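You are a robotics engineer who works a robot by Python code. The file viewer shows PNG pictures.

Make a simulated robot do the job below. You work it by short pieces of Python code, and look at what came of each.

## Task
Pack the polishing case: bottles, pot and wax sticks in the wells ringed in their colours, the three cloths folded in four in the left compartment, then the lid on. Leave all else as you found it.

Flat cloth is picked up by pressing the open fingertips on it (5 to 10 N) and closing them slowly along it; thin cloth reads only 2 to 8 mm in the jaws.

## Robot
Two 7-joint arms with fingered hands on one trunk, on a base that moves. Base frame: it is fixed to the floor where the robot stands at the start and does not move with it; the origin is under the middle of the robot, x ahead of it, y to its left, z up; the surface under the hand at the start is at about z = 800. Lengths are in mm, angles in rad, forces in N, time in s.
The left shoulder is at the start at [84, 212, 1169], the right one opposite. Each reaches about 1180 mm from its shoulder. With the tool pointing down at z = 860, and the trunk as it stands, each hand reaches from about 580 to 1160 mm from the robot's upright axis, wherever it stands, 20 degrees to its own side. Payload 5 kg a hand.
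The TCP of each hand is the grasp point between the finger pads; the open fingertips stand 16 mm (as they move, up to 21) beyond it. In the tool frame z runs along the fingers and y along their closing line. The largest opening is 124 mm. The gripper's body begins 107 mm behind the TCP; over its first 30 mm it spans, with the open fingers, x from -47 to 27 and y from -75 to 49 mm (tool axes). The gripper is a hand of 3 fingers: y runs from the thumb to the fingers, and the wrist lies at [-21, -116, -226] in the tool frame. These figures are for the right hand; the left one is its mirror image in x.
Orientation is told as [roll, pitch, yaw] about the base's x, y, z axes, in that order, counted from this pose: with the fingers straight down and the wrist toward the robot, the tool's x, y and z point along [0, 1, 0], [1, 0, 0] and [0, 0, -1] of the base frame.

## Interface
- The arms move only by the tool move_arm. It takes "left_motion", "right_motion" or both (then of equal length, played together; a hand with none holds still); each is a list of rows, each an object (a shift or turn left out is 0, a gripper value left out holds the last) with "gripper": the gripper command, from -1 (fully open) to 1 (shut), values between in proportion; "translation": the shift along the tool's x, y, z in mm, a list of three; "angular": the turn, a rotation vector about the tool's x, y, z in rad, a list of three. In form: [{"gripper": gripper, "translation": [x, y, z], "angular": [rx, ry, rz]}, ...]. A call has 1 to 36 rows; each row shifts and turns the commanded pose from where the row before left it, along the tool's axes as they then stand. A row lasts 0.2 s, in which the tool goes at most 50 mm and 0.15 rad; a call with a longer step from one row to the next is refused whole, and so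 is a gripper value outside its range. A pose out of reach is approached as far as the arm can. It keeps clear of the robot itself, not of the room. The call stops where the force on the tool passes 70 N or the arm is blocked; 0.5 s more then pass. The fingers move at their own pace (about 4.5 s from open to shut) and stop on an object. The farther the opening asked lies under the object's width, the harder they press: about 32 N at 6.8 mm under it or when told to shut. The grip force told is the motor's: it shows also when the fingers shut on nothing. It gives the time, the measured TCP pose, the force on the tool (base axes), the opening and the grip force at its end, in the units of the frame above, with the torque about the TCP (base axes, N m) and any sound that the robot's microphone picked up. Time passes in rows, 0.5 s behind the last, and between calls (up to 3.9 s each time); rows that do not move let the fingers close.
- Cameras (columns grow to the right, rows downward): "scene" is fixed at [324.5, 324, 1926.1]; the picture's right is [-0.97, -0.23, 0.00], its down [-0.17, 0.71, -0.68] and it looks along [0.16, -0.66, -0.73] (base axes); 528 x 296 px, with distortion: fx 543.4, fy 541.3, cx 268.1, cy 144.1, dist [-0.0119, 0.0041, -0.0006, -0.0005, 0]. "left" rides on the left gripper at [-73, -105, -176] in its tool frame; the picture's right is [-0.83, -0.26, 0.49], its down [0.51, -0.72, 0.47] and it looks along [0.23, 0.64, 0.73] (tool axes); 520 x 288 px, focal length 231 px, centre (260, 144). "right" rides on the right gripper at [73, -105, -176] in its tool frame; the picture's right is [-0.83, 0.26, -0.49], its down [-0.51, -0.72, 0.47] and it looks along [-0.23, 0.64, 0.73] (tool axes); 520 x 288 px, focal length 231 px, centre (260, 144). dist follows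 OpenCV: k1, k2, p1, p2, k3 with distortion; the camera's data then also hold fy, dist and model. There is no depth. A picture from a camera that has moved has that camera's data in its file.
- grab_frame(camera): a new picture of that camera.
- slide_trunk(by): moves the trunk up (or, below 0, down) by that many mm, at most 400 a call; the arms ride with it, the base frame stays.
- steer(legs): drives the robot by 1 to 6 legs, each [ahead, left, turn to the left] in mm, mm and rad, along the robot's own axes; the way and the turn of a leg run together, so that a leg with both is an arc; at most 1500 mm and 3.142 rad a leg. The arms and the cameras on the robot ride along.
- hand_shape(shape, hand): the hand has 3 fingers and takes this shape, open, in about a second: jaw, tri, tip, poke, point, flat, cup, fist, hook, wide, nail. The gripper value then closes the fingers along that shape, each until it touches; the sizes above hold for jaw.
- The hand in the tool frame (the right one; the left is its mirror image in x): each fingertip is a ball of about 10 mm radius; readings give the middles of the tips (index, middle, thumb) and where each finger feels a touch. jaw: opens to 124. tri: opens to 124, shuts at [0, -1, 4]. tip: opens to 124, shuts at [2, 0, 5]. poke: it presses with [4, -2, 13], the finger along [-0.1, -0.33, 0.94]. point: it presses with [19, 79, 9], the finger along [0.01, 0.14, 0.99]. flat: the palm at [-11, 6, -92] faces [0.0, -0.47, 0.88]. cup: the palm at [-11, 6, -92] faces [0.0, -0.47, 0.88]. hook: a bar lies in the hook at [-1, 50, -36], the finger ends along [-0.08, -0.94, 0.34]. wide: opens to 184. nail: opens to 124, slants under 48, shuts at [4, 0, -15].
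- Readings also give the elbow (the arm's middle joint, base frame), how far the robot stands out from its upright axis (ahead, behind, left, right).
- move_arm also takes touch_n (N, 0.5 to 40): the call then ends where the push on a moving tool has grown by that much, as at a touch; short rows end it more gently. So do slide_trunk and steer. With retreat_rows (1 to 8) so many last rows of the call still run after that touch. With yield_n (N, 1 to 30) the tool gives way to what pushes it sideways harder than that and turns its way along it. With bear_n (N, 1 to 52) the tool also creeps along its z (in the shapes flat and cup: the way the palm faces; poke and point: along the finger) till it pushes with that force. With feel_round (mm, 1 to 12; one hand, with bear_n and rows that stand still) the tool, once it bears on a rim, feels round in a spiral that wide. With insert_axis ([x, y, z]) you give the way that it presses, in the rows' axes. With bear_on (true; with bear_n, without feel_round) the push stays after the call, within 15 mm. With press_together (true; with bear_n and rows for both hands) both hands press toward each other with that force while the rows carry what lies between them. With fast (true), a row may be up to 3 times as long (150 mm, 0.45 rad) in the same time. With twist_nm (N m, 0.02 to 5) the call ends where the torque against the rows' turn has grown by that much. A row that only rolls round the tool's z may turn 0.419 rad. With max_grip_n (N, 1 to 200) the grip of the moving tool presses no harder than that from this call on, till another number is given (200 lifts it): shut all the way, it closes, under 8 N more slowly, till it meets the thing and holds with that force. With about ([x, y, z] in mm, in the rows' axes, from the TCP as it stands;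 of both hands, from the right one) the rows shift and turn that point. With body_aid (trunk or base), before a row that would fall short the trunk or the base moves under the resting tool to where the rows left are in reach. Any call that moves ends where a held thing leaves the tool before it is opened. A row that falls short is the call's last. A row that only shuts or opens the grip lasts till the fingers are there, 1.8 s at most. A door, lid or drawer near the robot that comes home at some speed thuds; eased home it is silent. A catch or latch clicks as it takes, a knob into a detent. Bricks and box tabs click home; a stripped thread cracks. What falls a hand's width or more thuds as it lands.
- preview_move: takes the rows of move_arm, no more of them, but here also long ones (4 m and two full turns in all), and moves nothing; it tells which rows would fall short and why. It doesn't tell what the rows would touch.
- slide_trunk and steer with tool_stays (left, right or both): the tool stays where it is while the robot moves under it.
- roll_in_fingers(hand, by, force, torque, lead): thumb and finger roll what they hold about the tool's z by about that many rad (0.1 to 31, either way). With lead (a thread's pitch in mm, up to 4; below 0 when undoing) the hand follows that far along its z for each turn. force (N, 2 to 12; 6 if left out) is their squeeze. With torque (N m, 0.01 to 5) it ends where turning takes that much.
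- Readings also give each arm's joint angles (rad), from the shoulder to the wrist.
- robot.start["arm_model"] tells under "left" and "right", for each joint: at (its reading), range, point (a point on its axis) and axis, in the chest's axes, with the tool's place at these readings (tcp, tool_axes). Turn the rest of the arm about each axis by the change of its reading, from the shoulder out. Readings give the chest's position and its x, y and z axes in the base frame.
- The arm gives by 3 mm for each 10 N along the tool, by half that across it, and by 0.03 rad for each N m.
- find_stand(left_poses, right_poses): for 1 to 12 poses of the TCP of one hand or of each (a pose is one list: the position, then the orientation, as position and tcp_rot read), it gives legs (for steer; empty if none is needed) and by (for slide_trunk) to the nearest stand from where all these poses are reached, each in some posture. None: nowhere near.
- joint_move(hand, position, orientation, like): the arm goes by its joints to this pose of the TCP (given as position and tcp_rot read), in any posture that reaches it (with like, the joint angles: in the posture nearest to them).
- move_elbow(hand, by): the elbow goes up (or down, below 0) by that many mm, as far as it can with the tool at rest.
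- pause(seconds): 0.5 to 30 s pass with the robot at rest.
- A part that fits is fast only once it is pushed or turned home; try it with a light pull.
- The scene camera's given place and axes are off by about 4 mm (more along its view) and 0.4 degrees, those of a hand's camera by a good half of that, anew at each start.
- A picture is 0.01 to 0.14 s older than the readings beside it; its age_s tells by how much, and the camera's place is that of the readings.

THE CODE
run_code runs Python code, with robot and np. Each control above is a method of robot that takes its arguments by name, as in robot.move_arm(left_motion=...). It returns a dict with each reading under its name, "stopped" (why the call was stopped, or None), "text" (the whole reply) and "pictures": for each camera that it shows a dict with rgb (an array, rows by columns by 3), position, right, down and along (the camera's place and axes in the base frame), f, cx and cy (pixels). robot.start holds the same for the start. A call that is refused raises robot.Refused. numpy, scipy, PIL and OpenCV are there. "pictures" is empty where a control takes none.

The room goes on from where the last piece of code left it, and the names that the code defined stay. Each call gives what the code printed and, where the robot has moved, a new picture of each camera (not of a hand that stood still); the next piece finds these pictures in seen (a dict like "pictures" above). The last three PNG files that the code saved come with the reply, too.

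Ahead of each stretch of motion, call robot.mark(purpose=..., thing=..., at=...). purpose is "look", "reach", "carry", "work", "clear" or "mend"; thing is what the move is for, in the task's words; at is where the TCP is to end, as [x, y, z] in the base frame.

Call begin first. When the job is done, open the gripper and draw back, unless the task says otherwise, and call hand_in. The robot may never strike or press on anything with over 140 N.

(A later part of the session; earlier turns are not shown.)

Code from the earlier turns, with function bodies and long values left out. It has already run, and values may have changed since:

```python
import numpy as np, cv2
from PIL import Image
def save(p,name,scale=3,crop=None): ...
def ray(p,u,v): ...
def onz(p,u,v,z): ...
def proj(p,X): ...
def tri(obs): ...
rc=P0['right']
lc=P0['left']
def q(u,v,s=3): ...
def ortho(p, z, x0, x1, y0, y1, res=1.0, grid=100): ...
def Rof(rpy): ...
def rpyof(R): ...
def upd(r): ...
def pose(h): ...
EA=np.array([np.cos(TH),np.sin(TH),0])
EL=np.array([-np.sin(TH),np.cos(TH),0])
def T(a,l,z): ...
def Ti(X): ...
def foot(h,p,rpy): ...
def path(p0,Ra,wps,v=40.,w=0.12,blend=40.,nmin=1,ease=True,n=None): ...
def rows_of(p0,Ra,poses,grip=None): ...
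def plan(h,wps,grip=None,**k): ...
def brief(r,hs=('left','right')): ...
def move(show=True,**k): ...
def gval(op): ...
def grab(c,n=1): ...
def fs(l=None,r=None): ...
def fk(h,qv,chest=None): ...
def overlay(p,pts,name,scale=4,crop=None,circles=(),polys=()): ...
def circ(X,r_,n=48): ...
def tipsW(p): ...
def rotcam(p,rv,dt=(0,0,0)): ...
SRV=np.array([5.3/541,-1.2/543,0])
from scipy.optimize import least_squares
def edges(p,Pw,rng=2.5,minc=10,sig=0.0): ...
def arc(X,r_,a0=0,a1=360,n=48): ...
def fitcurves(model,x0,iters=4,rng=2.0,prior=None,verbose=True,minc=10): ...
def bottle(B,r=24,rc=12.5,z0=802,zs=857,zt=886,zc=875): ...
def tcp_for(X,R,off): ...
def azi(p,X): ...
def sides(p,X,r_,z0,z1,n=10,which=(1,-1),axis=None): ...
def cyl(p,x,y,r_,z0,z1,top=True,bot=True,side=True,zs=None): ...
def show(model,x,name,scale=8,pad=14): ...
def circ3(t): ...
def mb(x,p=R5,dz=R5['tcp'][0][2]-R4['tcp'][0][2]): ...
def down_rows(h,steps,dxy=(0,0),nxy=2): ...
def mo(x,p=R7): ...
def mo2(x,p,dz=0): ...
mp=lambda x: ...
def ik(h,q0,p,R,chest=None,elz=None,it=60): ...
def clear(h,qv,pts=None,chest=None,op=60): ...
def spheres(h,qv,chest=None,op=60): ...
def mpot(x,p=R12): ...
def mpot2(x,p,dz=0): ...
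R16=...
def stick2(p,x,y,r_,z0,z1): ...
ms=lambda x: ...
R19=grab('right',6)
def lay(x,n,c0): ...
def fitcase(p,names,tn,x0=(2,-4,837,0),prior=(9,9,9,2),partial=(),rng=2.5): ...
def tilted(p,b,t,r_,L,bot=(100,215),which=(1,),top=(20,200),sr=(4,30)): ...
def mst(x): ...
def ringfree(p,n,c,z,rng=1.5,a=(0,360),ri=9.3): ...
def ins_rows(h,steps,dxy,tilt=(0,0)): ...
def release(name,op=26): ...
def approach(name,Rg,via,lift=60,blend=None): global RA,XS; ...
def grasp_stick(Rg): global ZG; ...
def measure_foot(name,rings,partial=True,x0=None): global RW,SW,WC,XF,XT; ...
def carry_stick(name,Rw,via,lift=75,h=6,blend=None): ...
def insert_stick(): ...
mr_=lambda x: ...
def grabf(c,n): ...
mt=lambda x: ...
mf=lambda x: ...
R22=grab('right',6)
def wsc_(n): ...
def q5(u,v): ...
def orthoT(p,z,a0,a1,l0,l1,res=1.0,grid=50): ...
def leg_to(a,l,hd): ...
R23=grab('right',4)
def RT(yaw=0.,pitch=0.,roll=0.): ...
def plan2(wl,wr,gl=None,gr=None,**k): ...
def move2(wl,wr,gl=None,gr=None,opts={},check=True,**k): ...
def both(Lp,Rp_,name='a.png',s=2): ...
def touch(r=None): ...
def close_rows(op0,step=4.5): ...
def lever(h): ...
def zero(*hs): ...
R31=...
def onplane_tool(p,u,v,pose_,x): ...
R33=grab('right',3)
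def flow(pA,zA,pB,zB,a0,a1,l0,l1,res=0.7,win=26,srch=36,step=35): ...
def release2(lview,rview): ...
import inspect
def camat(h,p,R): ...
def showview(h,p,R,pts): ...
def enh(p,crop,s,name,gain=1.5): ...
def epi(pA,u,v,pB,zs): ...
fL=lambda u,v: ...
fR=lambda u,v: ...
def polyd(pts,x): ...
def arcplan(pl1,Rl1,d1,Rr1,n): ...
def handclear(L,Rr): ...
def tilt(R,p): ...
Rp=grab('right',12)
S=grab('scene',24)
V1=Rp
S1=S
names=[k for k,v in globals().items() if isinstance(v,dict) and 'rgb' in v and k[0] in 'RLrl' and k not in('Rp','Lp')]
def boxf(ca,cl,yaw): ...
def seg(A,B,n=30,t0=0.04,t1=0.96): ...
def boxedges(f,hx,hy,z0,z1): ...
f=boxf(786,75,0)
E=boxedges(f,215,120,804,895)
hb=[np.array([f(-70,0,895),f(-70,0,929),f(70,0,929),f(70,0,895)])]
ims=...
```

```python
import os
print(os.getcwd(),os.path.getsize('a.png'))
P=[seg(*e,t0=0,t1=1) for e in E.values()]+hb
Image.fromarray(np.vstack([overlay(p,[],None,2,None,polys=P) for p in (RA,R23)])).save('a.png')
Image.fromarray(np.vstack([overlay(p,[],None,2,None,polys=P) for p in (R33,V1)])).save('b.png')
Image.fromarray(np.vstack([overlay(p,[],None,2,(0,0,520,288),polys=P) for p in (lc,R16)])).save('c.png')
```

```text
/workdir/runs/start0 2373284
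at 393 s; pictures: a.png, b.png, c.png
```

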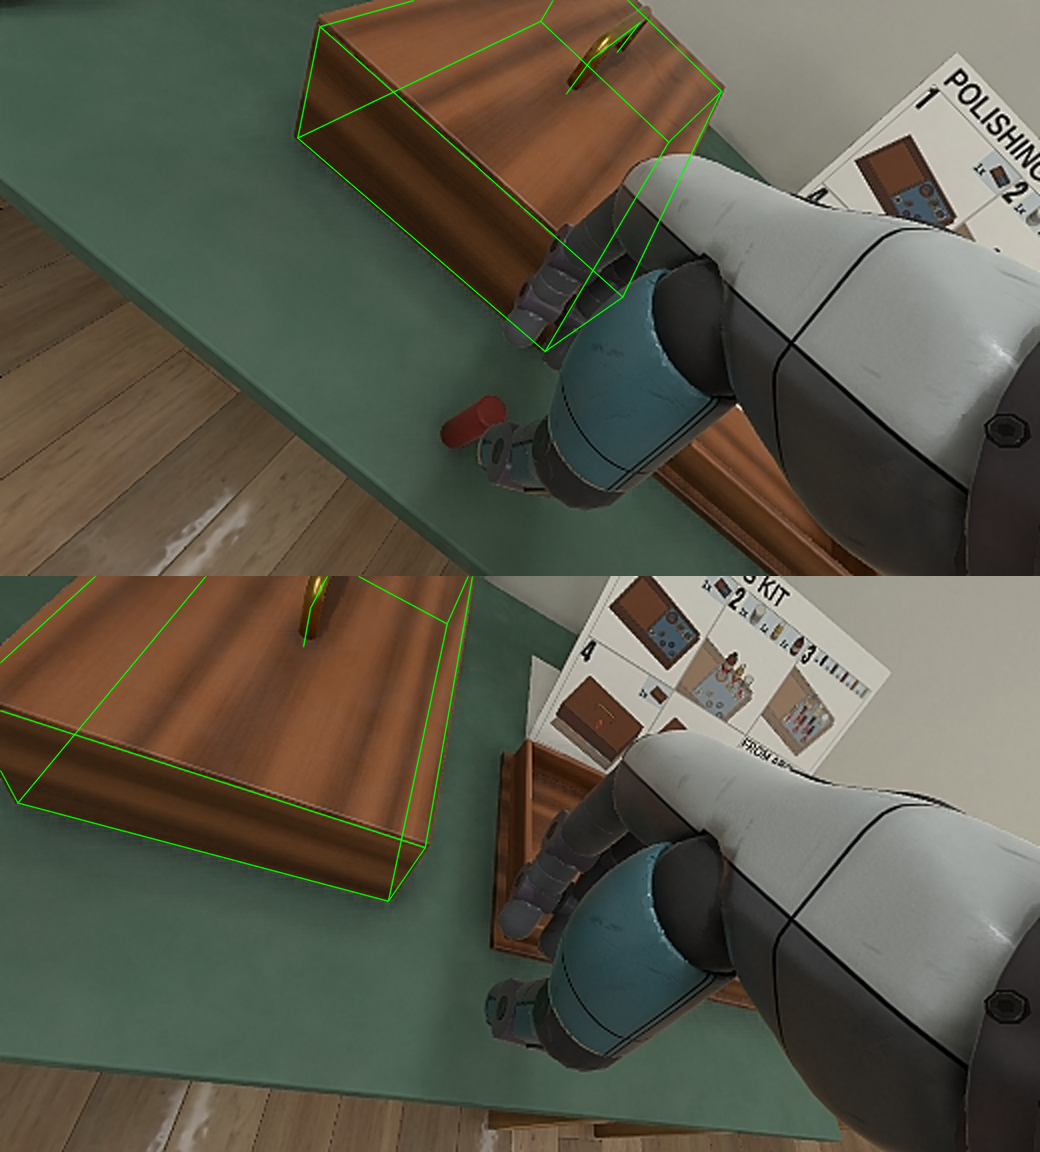

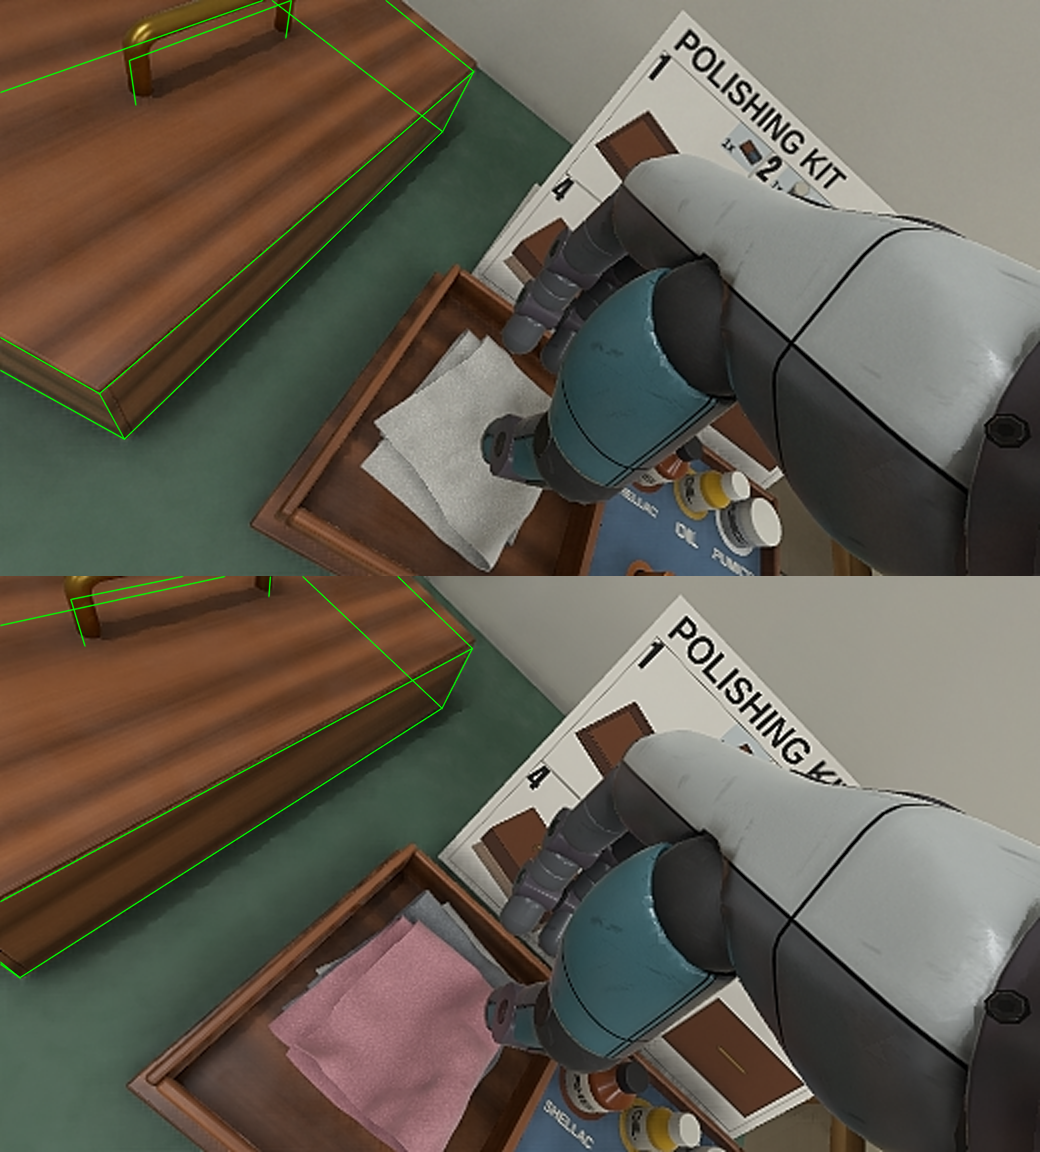

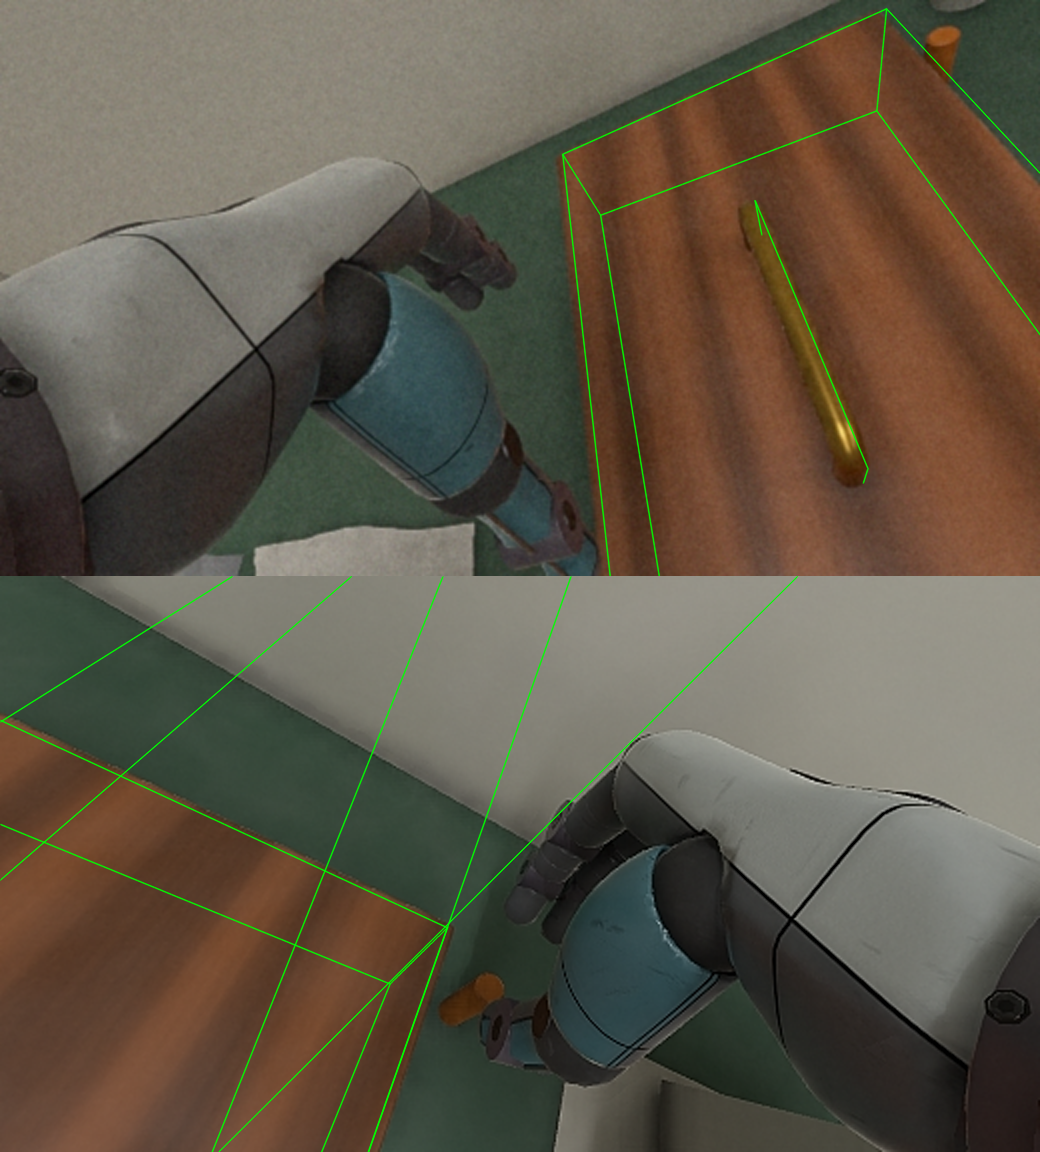

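```python
S1c=rotcam(S1,SRV)
lidviews=[(RA,[('nearB',.35,.97),('nl',.1,.9),('leftT',.03,.2),('farT',.03,.45),('rightT',.62,.95)]),
 (R23,[('nearB',.03,.97),('rightT',.03,.8),('leftT',.12,.28),('nr',.1,.9)]),
 (R33,[('rightB',.02,.97),('nearB',.02,.25),('farT',.02,.4),('fr',.1,.9)]),
 (V1,[('rightB',.02,.97),('farT',.02,.3),('fr',.1,.9)]),
 (R16,[('farT',.02,.95),('rightT',.72,.98)]),
 (lc,[('leftT',.3,.97),('farT',.03,.97),('rightT',.62,.8)]),
 (R31,[('rightB',.02,.35),('nearB',.02,.5)]),
 (S1c,[('farT',.03,.85),('rightT',.03,.97)])]
def lidmodel(x):
    f=boxf(x[0],x[1],x[2]);E=boxedges(f,x[3],x[4],x[5],x[6]);o=[]
    for i,(p,es) in enumerate(lidviews):
        rv=x[7:10] if p.get('cam','right')=='right' and p is not lc and p is not S1c else np.zeros(3)
        pp=rotcam(p,rv,x[10+3*i:13+3*i])
        for nm,t0,t1 in es: o.append((pp,seg(*E[nm],25,t0,t1)))
    return o
x0=np.r_[787,75.5,0,217,122,805,899,0,0,0,np.zeros(3*len(lidviews))]
pri=np.r_[50,50,1,50,50,50,50,[0.004]*3,[2.0]*(3*len(lidviews))];pri[10+15:13+15]=5;pri[-3:]=6
x=fitcurves(lidmodel,x0,iters=3,rng=3.0,prior=pri)
x0b=x0.copy();x0b[:7]=x[:7]
def refit(model,x,xprior,pri,iters=4,rng=1.5,minc=8):
    for it in range(iters):
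        E=[edges(p,C,rng,minc) for p,C in model(x)]
        def res(y): return np.concatenate([(((proj(p,C)-e)*n_).sum(1))[ok]*0.5 for (p,C),(e,n_,ok) in zip(model(y),E)]+[(y-xprior)/pri*0.3])
        s=least_squares(res,x,loss='soft_l1',f_scale=0.3,x_scale=np.minimum(pri,2));x=s.x
    print([ (int(ok.sum()),round(float(np.median((((proj(p,C)-e)*n_).sum(1))[ok])),2) if ok.any() else None) for (p,C),(e,n_,ok) in zip(model(x),E)])
    return x
XL=refit(lidmodel,x,x0b,pri)
np.set_printoptions(suppress=True,precision=3,linewidth=160)
print(XL[:10]);print(XL[10:].reshape(-1,3))
```

```text
n 553 / 625 med|res| 0.09
[(25, 0.0), (25, -0.0), (7, 0.0), (25, 0.01), (25, 0.0), (25, 0.13), (25, 0.01), (19, -0.0), (25, 0.0), (25, -0.01), (25, -0.0), (22, 0.0), (24, 0.12), (25, 0.01), (25, 0.01), (25, -0.12), (18, -0.04), (17, -0.14), (25, -0.01), (25, -0.12), (4, -0.06), (25, 0.0), (25, -0.01), (25, -0.0), (25, 0.0)]
[784.261  73.988   0.    214.833 122.153 800.706 899.847  -0.01    0.001  -0.003]
[[-0.334  0.527  2.634]
 [ 0.592  0.318  2.63 ]
 [ 0.409 -0.003 -2.14 ]
 [-0.195  0.209 -2.228]
 [ 0.348 -0.408  0.326]
 [ 2.253 -3.222 -0.475]
 [-0.773  0.191 -0.489]
 [-4.419 -4.262 -0.024]]
at 393 s; pictures: none, as the robot has not moved
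```

```python
RV=XL[7:10]
def casepolys(ca,cl,yaw,px=124,py=218,zb=803,zp=813,wx=116,wy=210,zw=848):
    f=boxf(ca,cl,yaw);E1=boxedges(f,px,py,zb,zp);E2=boxedges(f,wx,wy,zp,zw)
    return [seg(*e,t0=0,t1=1) for e in list(E1.values())+list(E2.values())]
P=casepolys(681,-356,0)
Image.fromarray(np.hstack([overlay(rotcam(V1,RV),[],None,4,(50,120,250,288),polys=P),overlay(rotcam(R33,RV),[],None,4,(110,120,260,288),polys=P)])).save('a.png')
overlay(S1c,[],'b.png',6,(160,115,350,285),polys=P);
enh(R22,(80,40,420,288),3,'c.png',1.5)
```

```text
at 393 s; pictures: a.png, b.png, c.png
```

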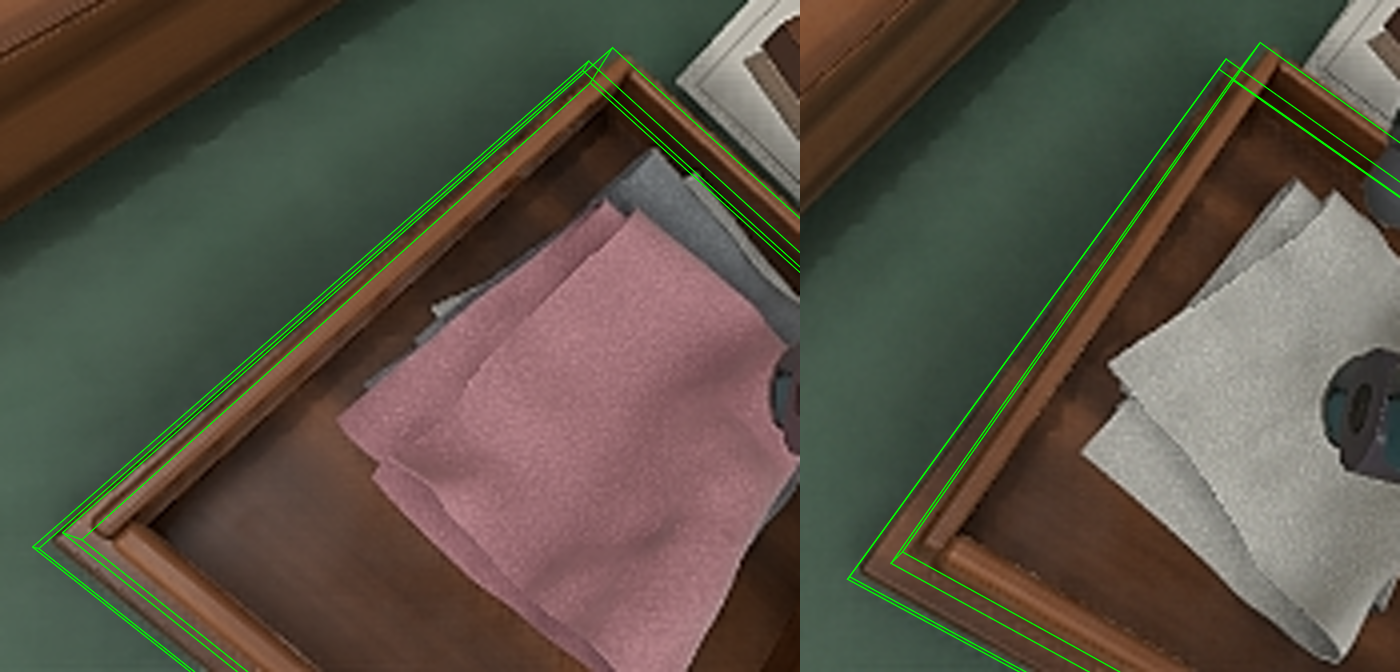

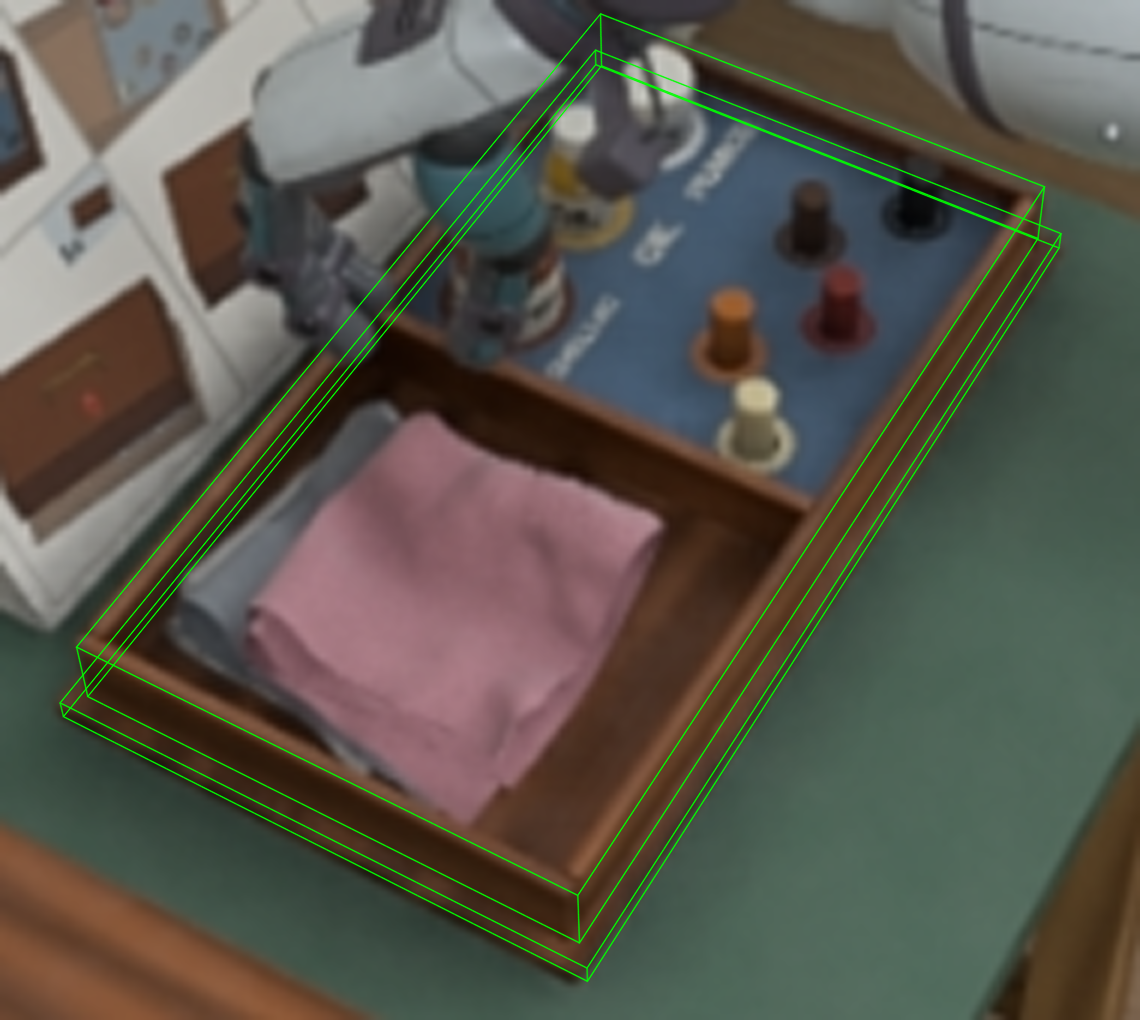

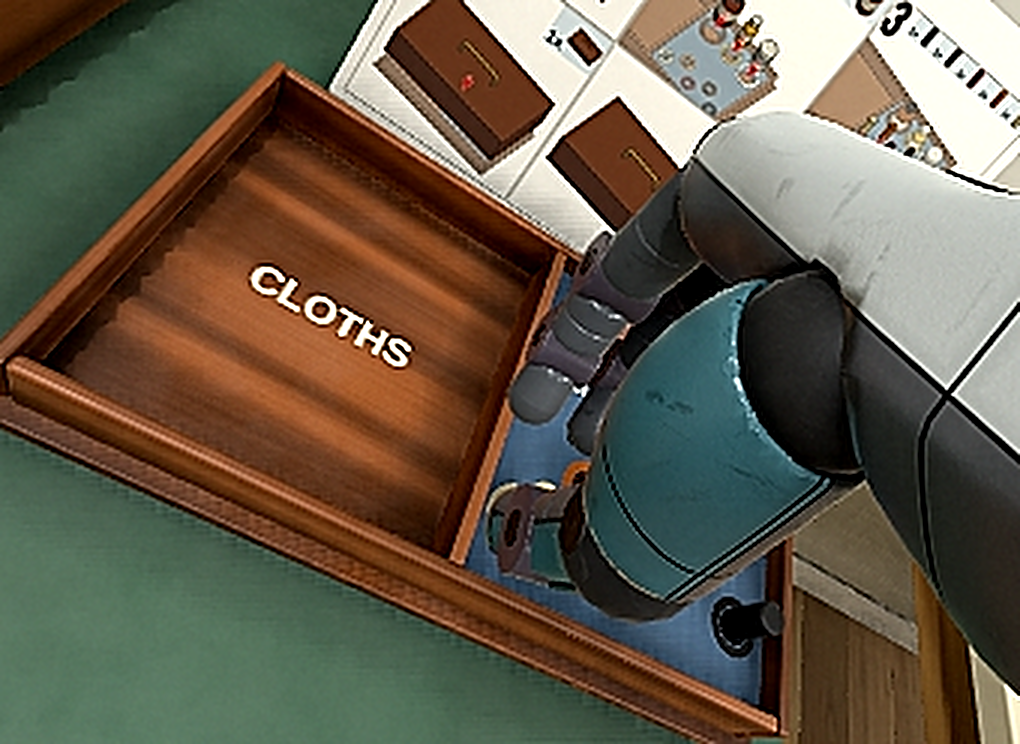

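```python
def pick(p,u,v,z): return np.round(Ti(onz(rotcam(p,RV) if 'dist' not in p else p,u,v,z)),1)
Image.fromarray(np.vstack([cv2.resize(p['rgb'],None,fx=2,fy=2,interpolation=cv2.INTER_CUBIC) for p in (R31,R22)])).save('a.png')
Image.fromarray(np.vstack([cv2.resize(p['rgb'],None,fx=2,fy=2,interpolation=cv2.INTER_CUBIC) for p in (R19,rc)])).save('b.png')
for k in ['R31','R22','R19','rc','V1','R33']: print(k,Ti(globals()[k]['position']))
```

```text
R31 [ 372.433 -188.242 1115.1  ]
R22 [ 455.599 -257.211 1159.1  ]
R19 [ 532.589 -340.796 1067.3  ]
rc [ 430.079 -404.408 1131.1  ]
V1 [ 579.311 -198.442 1191.7  ]
R33 [ 527.277 -137.862 1174.6  ]
at 393 s; pictures: a.png, b.png
```

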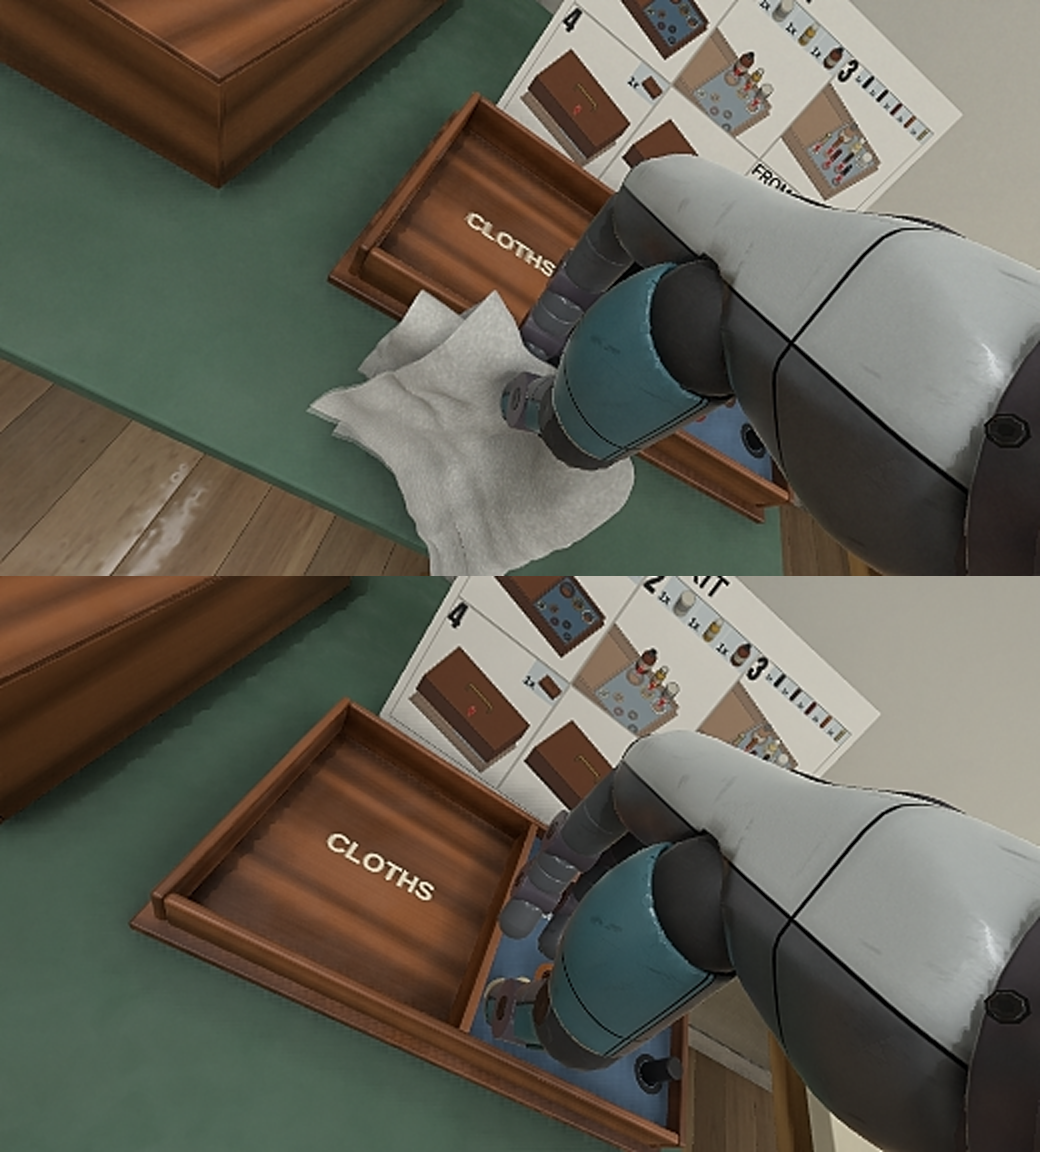

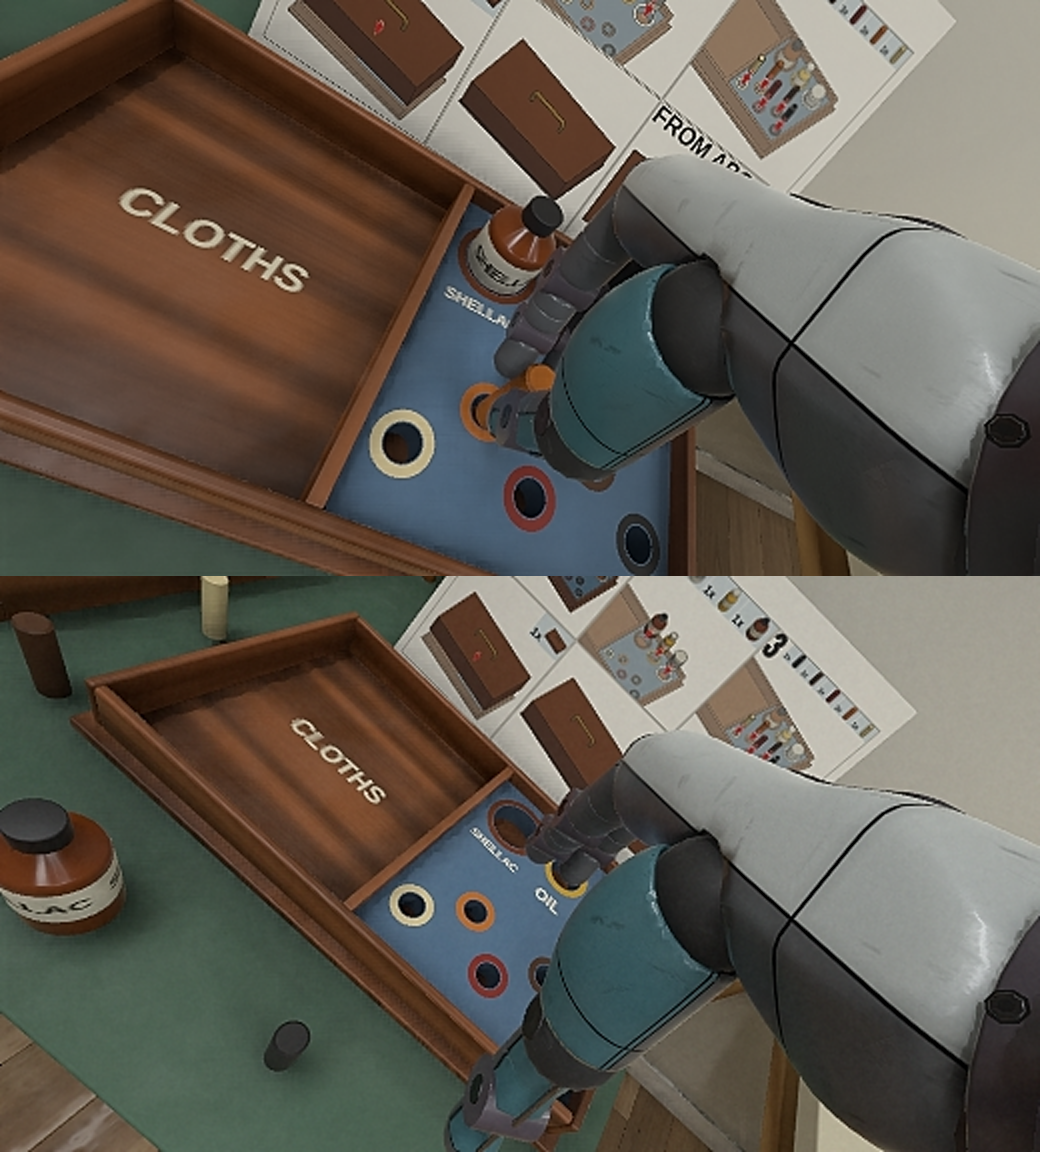

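```python
def cylsil(p,A,B,r,out,n=25,t0=.05,t1=.95):
    C=seg(A,B,n,t0,t1);ax=(B-A)/np.linalg.norm(B-A);d=C-np.array(p['position']);nn=np.cross(ax,d);nn/=np.linalg.norm(nn,axis=1)[:,None]
    if (nn@out).mean()<0: nn=-nn
    return C+r*nn
caseviews=[(R31,0,[('nearB',.02,.28),('nearB',.86,.98),('leftT',.02,.4),('Wfar',.68,.97),('Wleft',.7,.97),('rightT',.005,.04)]),
 (R22,0,[('nearB',.15,.98),('Wleft',.05,.95),('Wfar',.52,.97),('Wright',.05,.4),('leftT',.01,.07)]),
 (V1,1,[('nearB',.86,.98),('leftT',.02,.95),('Wfar',.78,.98),('Wfar',.12,.25)]),
 (R33,1,[('nearB',.86,.98),('leftT',.02,.97),('Wfar',.84,.98)]),
 (S1c,1,[('nearB',.03,.97),('leftB',.03,.97),('Wright',.05,.7),('Wfar',.62,.97)])]
def casemodel(x):
    # x: pose0(3) pose1(3) px py zb zp wx wy zw, then offsets
    o=[]
    for i,(p,k,es) in enumerate(caseviews):
        f=boxf(*x[3*k:3*k+3]);E=boxedges(f,x[6],x[7],x[8],x[8]+x[9]);W=boxedges(f,x[10]-4,x[11]-4,0,x[12]-4)
        pp=rotcam(p,RV if 'dist' not in p else x[13:16],x[16+3*i:19+3*i])
        for nm,t0,t1 in es:
            if nm[0]=='W':
                out={'far':EA,'left':EL,'right':-EL}[nm[1:]]
                o.append((pp,cylsil(pp,*W[nm[1:]+'T'],4,out,25,t0,t1)))
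            else: o.append((pp,seg(*E[nm],25,t0,t1)))
    return o
x0=np.r_[677,-356,0.016,681,-356,0,122,215,801,10,112,205,846,0,0,0,np.zeros(15)]
pri=np.r_[[50,50,1]*2,30,30,3,1,30,30,10,[0.004]*3,[1.5]*12,[6]*3]
x=refit(casemodel,x0,x0,pri,iters=3,rng=3.0,minc=6)
XC=refit(casemodel,x,x0,pri,iters=3,rng=1.2,minc=6)
print(XC[:16]);print(XC[16:].reshape(-1,3))
cur=casemodel(XC);groups={}
for p,C in cur: groups.setdefault(id(p),(p,[]))[1].append(C)
G_=list(groups.values())
Image.fromarray(np.vstack([overlay(p,[],None,3,(50,30,420,288),polys=Cs) for p,Cs in G_[:2]])).save('a.png')
Image.fromarray(np.hstack([overlay(p,[],None,3,(50,100,260,288),polys=Cs) for p,Cs in G_[2:4]])).save('b.png')
overlay(G_[4][0],[],'c.png',5,(160,115,350,285),polys=G_[4][1]);
```

```text
[(25, 0.01), (25, -0.02), (20, 0.65), (25, 0.02), (10, -0.16), (21, 0.35), (25, -0.02), (25, -0.05), (25, 0.17), (25, -0.17), (25, -0.08), (22, 0.04), (25, 0.21), (25, -0.01), (24, 0.14), (25, -0.01), (25, 0.31), (25, -0.38), (24, 0.07), (25, -0.1), (25, 0.02), (25, -0.43)]
[(23, 0.04), (24, 0.1), (25, -0.4), (25, -0.16), (25, 0.19), (23, 0.07), (25, -0.22), (25, -0.32), (25, 0.33), (25, -0.16), (23, 0.22), (20, -0.07), (24, 0.07), (25, -0.05), (22, 0.06), (24, 0.08), (25, -0.32), (25, -0.04), (25, 0.18), (24, -0.03), (24, 0.09), (25, -0.05)]
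[ 675.968 -356.76     0.01   681.007 -355.978   -0.01   122.197  213.895  800.651    9.73   109.364  204.518  851.481   -0.005   -0.003    0.003]
[[ -2.678   0.606  -0.609]
 [  2.687  -0.605  -1.748]
 [  0.874   2.434   0.382]
 [ -0.693  -1.201   2.178]
 [ -2.149 -12.783   1.242]]
at 393 s; pictures: a.png, b.png, c.png
```

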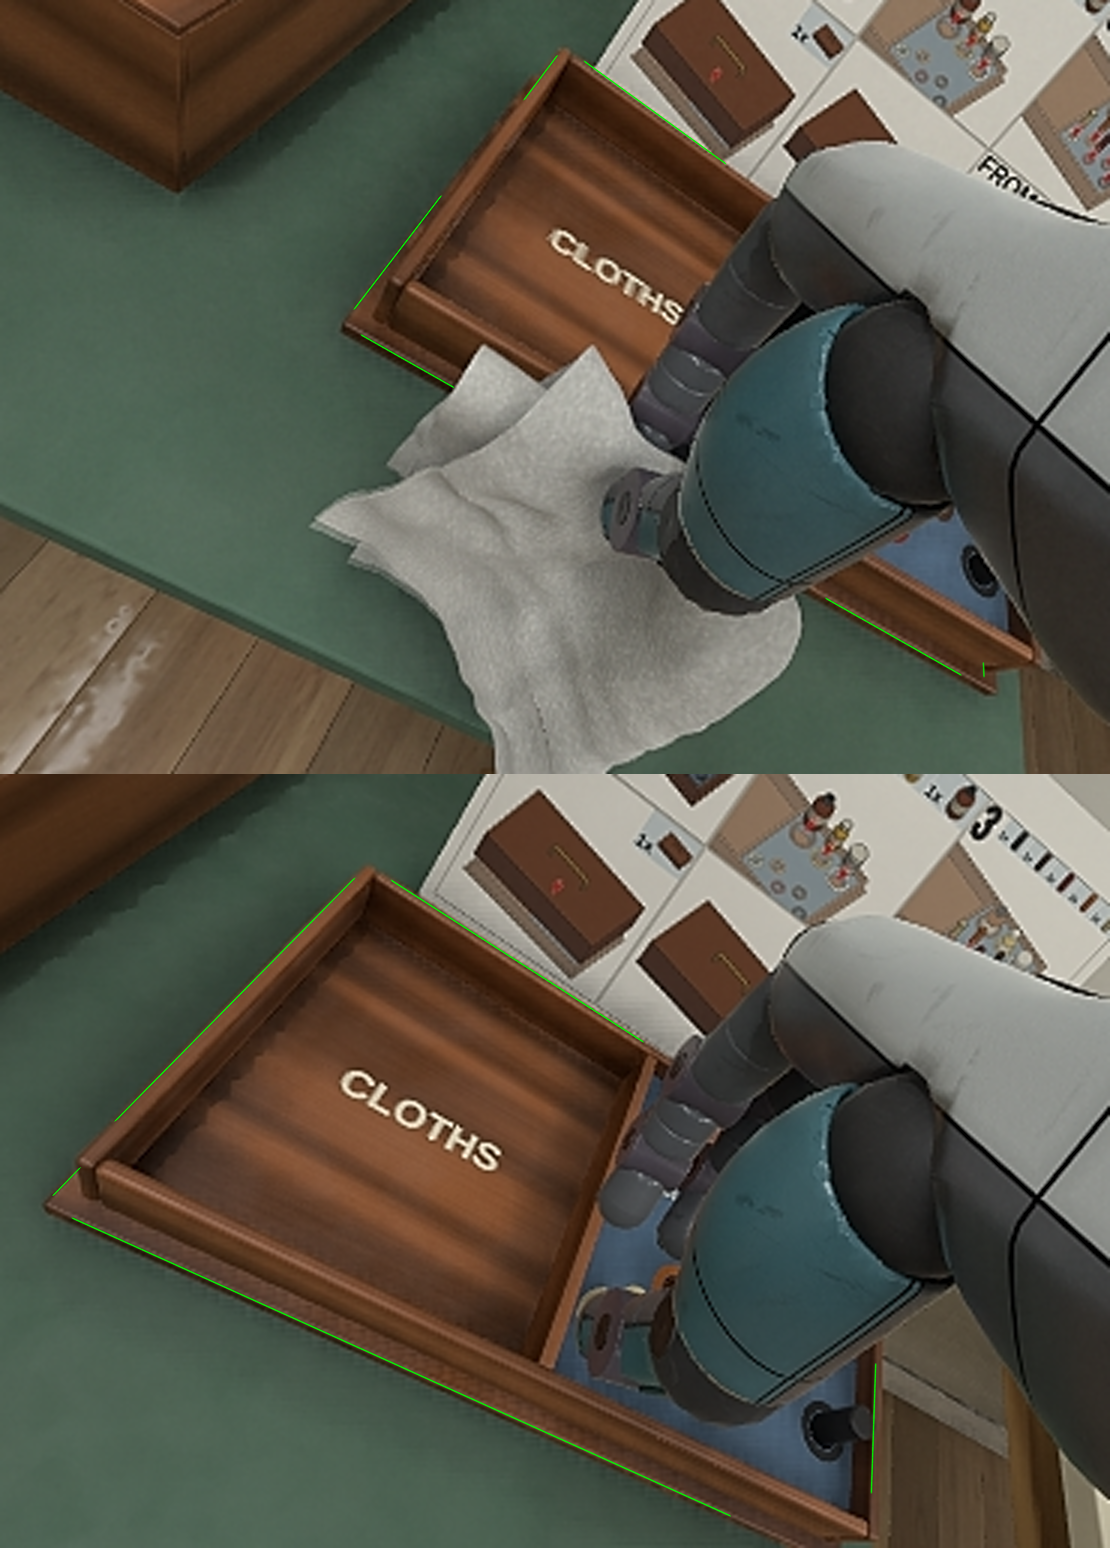

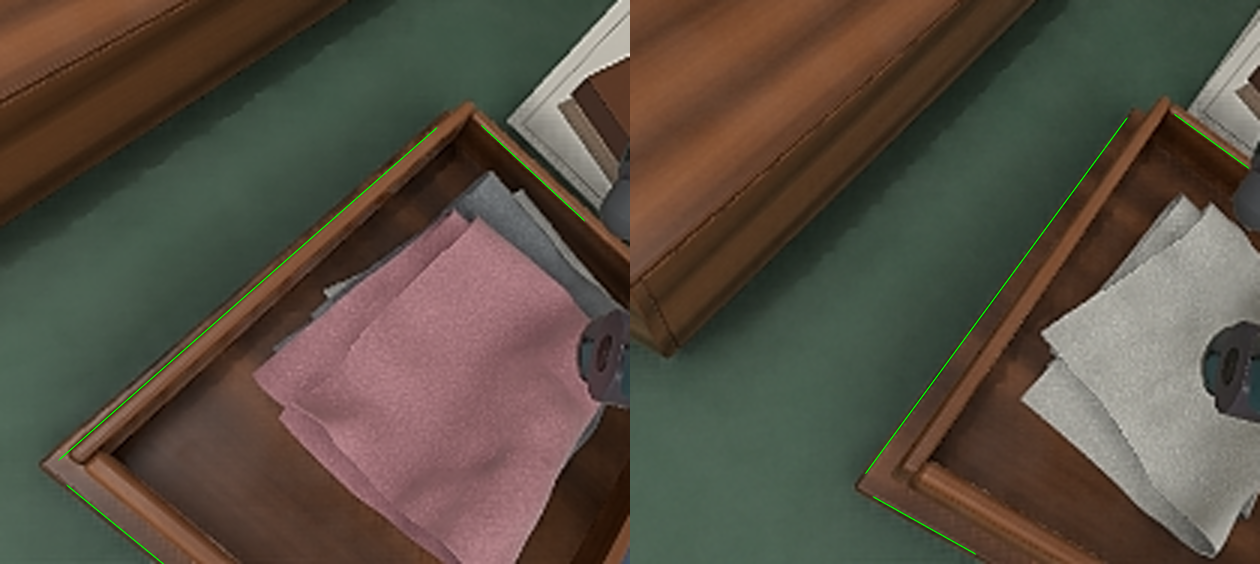

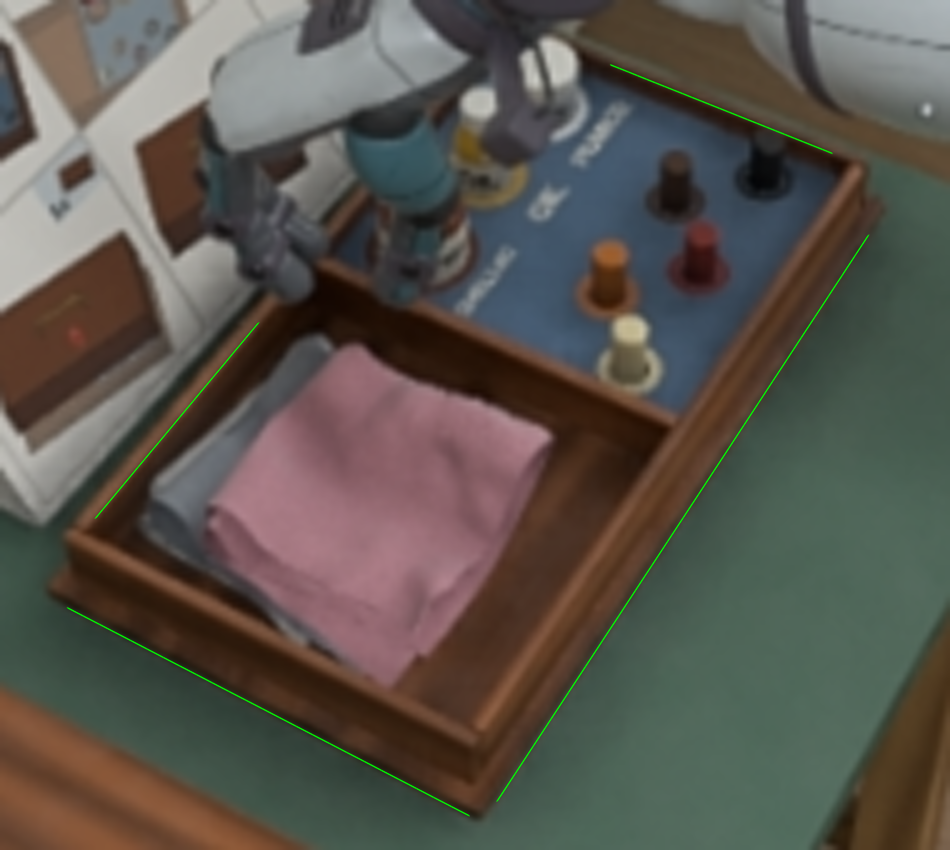

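```python
def woodmap(p):
    im=p['rgb'].astype(float);w=(im[...,0]-im[...,1])/(im[...,0]+im[...,1]+12)
    w=np.clip(w,-0.13,0.2)
    o=dict(p);o['rgb']=np.repeat(((w+0.13)*700)[...,None],3,2).clip(0,255).astype(np.uint8);o['orig']=p;return o
caseviews=[(woodmap(p),k,es) for p,k,es in caseviews]
x0=np.r_[677,-356,0.012,683,-356,-0.01,122,215,801,10,112,205,846,0,0,0,np.zeros(15)]
x=refit(casemodel,x0,x0,pri,iters=3,rng=3.0,minc=25)
XC=refit(casemodel,x,x0,pri,iters=3,rng=1.5,minc=25)
print(XC[:16]);print(XC[16:].reshape(-1,3))
def showfit(cur,scale,crops,name,stack=np.vstack):
    groups={}
    for p,C in cur: groups.setdefault(id(p),(p,[]))[1].append(C)
    out=[]
    for (p,Cs),cr in zip(groups.values(),crops):
        if cr is None: continue
        pp=dict(p);pp['rgb']=p['orig']['rgb'] if 'orig' in p else p['rgb'];out.append(overlay(pp,[],None,scale,cr,polys=Cs))
    Image.fromarray(stack(out)).save(name)
cur=casemodel(XC)
showfit(cur,3,[(50,30,420,288)]*2,'a.png');showfit(cur,3,[None,None]+[(50,100,260,288)]*2,'b.png',np.hstack);showfit(cur,5,[None]*4+[(160,115,350,285)],'c.png')
```

```text
[(25, 0.08), (25, -0.07), (25, -0.05), (25, -0.2), (25, -0.11), (25, 0.01), (25, -0.16), (22, -0.21), (25, 0.12), (14, -0.41), (25, 0.04), (23, 0.01), (24, -0.08), (25, 0.27), (25, -0.16), (25, -0.0), (25, -0.08), (25, -0.11), (25, 0.13), (25, -0.06), (21, 0.15), (25, -0.13)]
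[(25, 0.01), (24, 0.01), (25, -0.02), (25, -0.14), (12, 0.09), (25, 0.12), (25, -0.24), (25, 0.0), (25, 0.13), (23, -0.13), (25, 0.04), (24, -0.0), (25, -0.04), (25, 0.22), (25, -0.09), (25, -0.0), (24, 0.0), (25, -0.05), (25, 0.14), (25, -0.13), (22, 0.17), (25, -0.13)]
[ 675.944 -354.361    0.011  684.624 -351.464   -0.016  128.041  211.113  802.97    11.51   122.183  207.929  837.752   -0.005   -0.005    0.006]
[[ 0.996  0.3   -8.384]
 [-0.995 -0.302 -0.173]
 [ 0.268  0.489  0.75 ]
 [ 0.013 -0.152  0.534]
 [-6.696 -9.535  3.945]]
at 393 s; pictures: a.png, b.png, c.png
```

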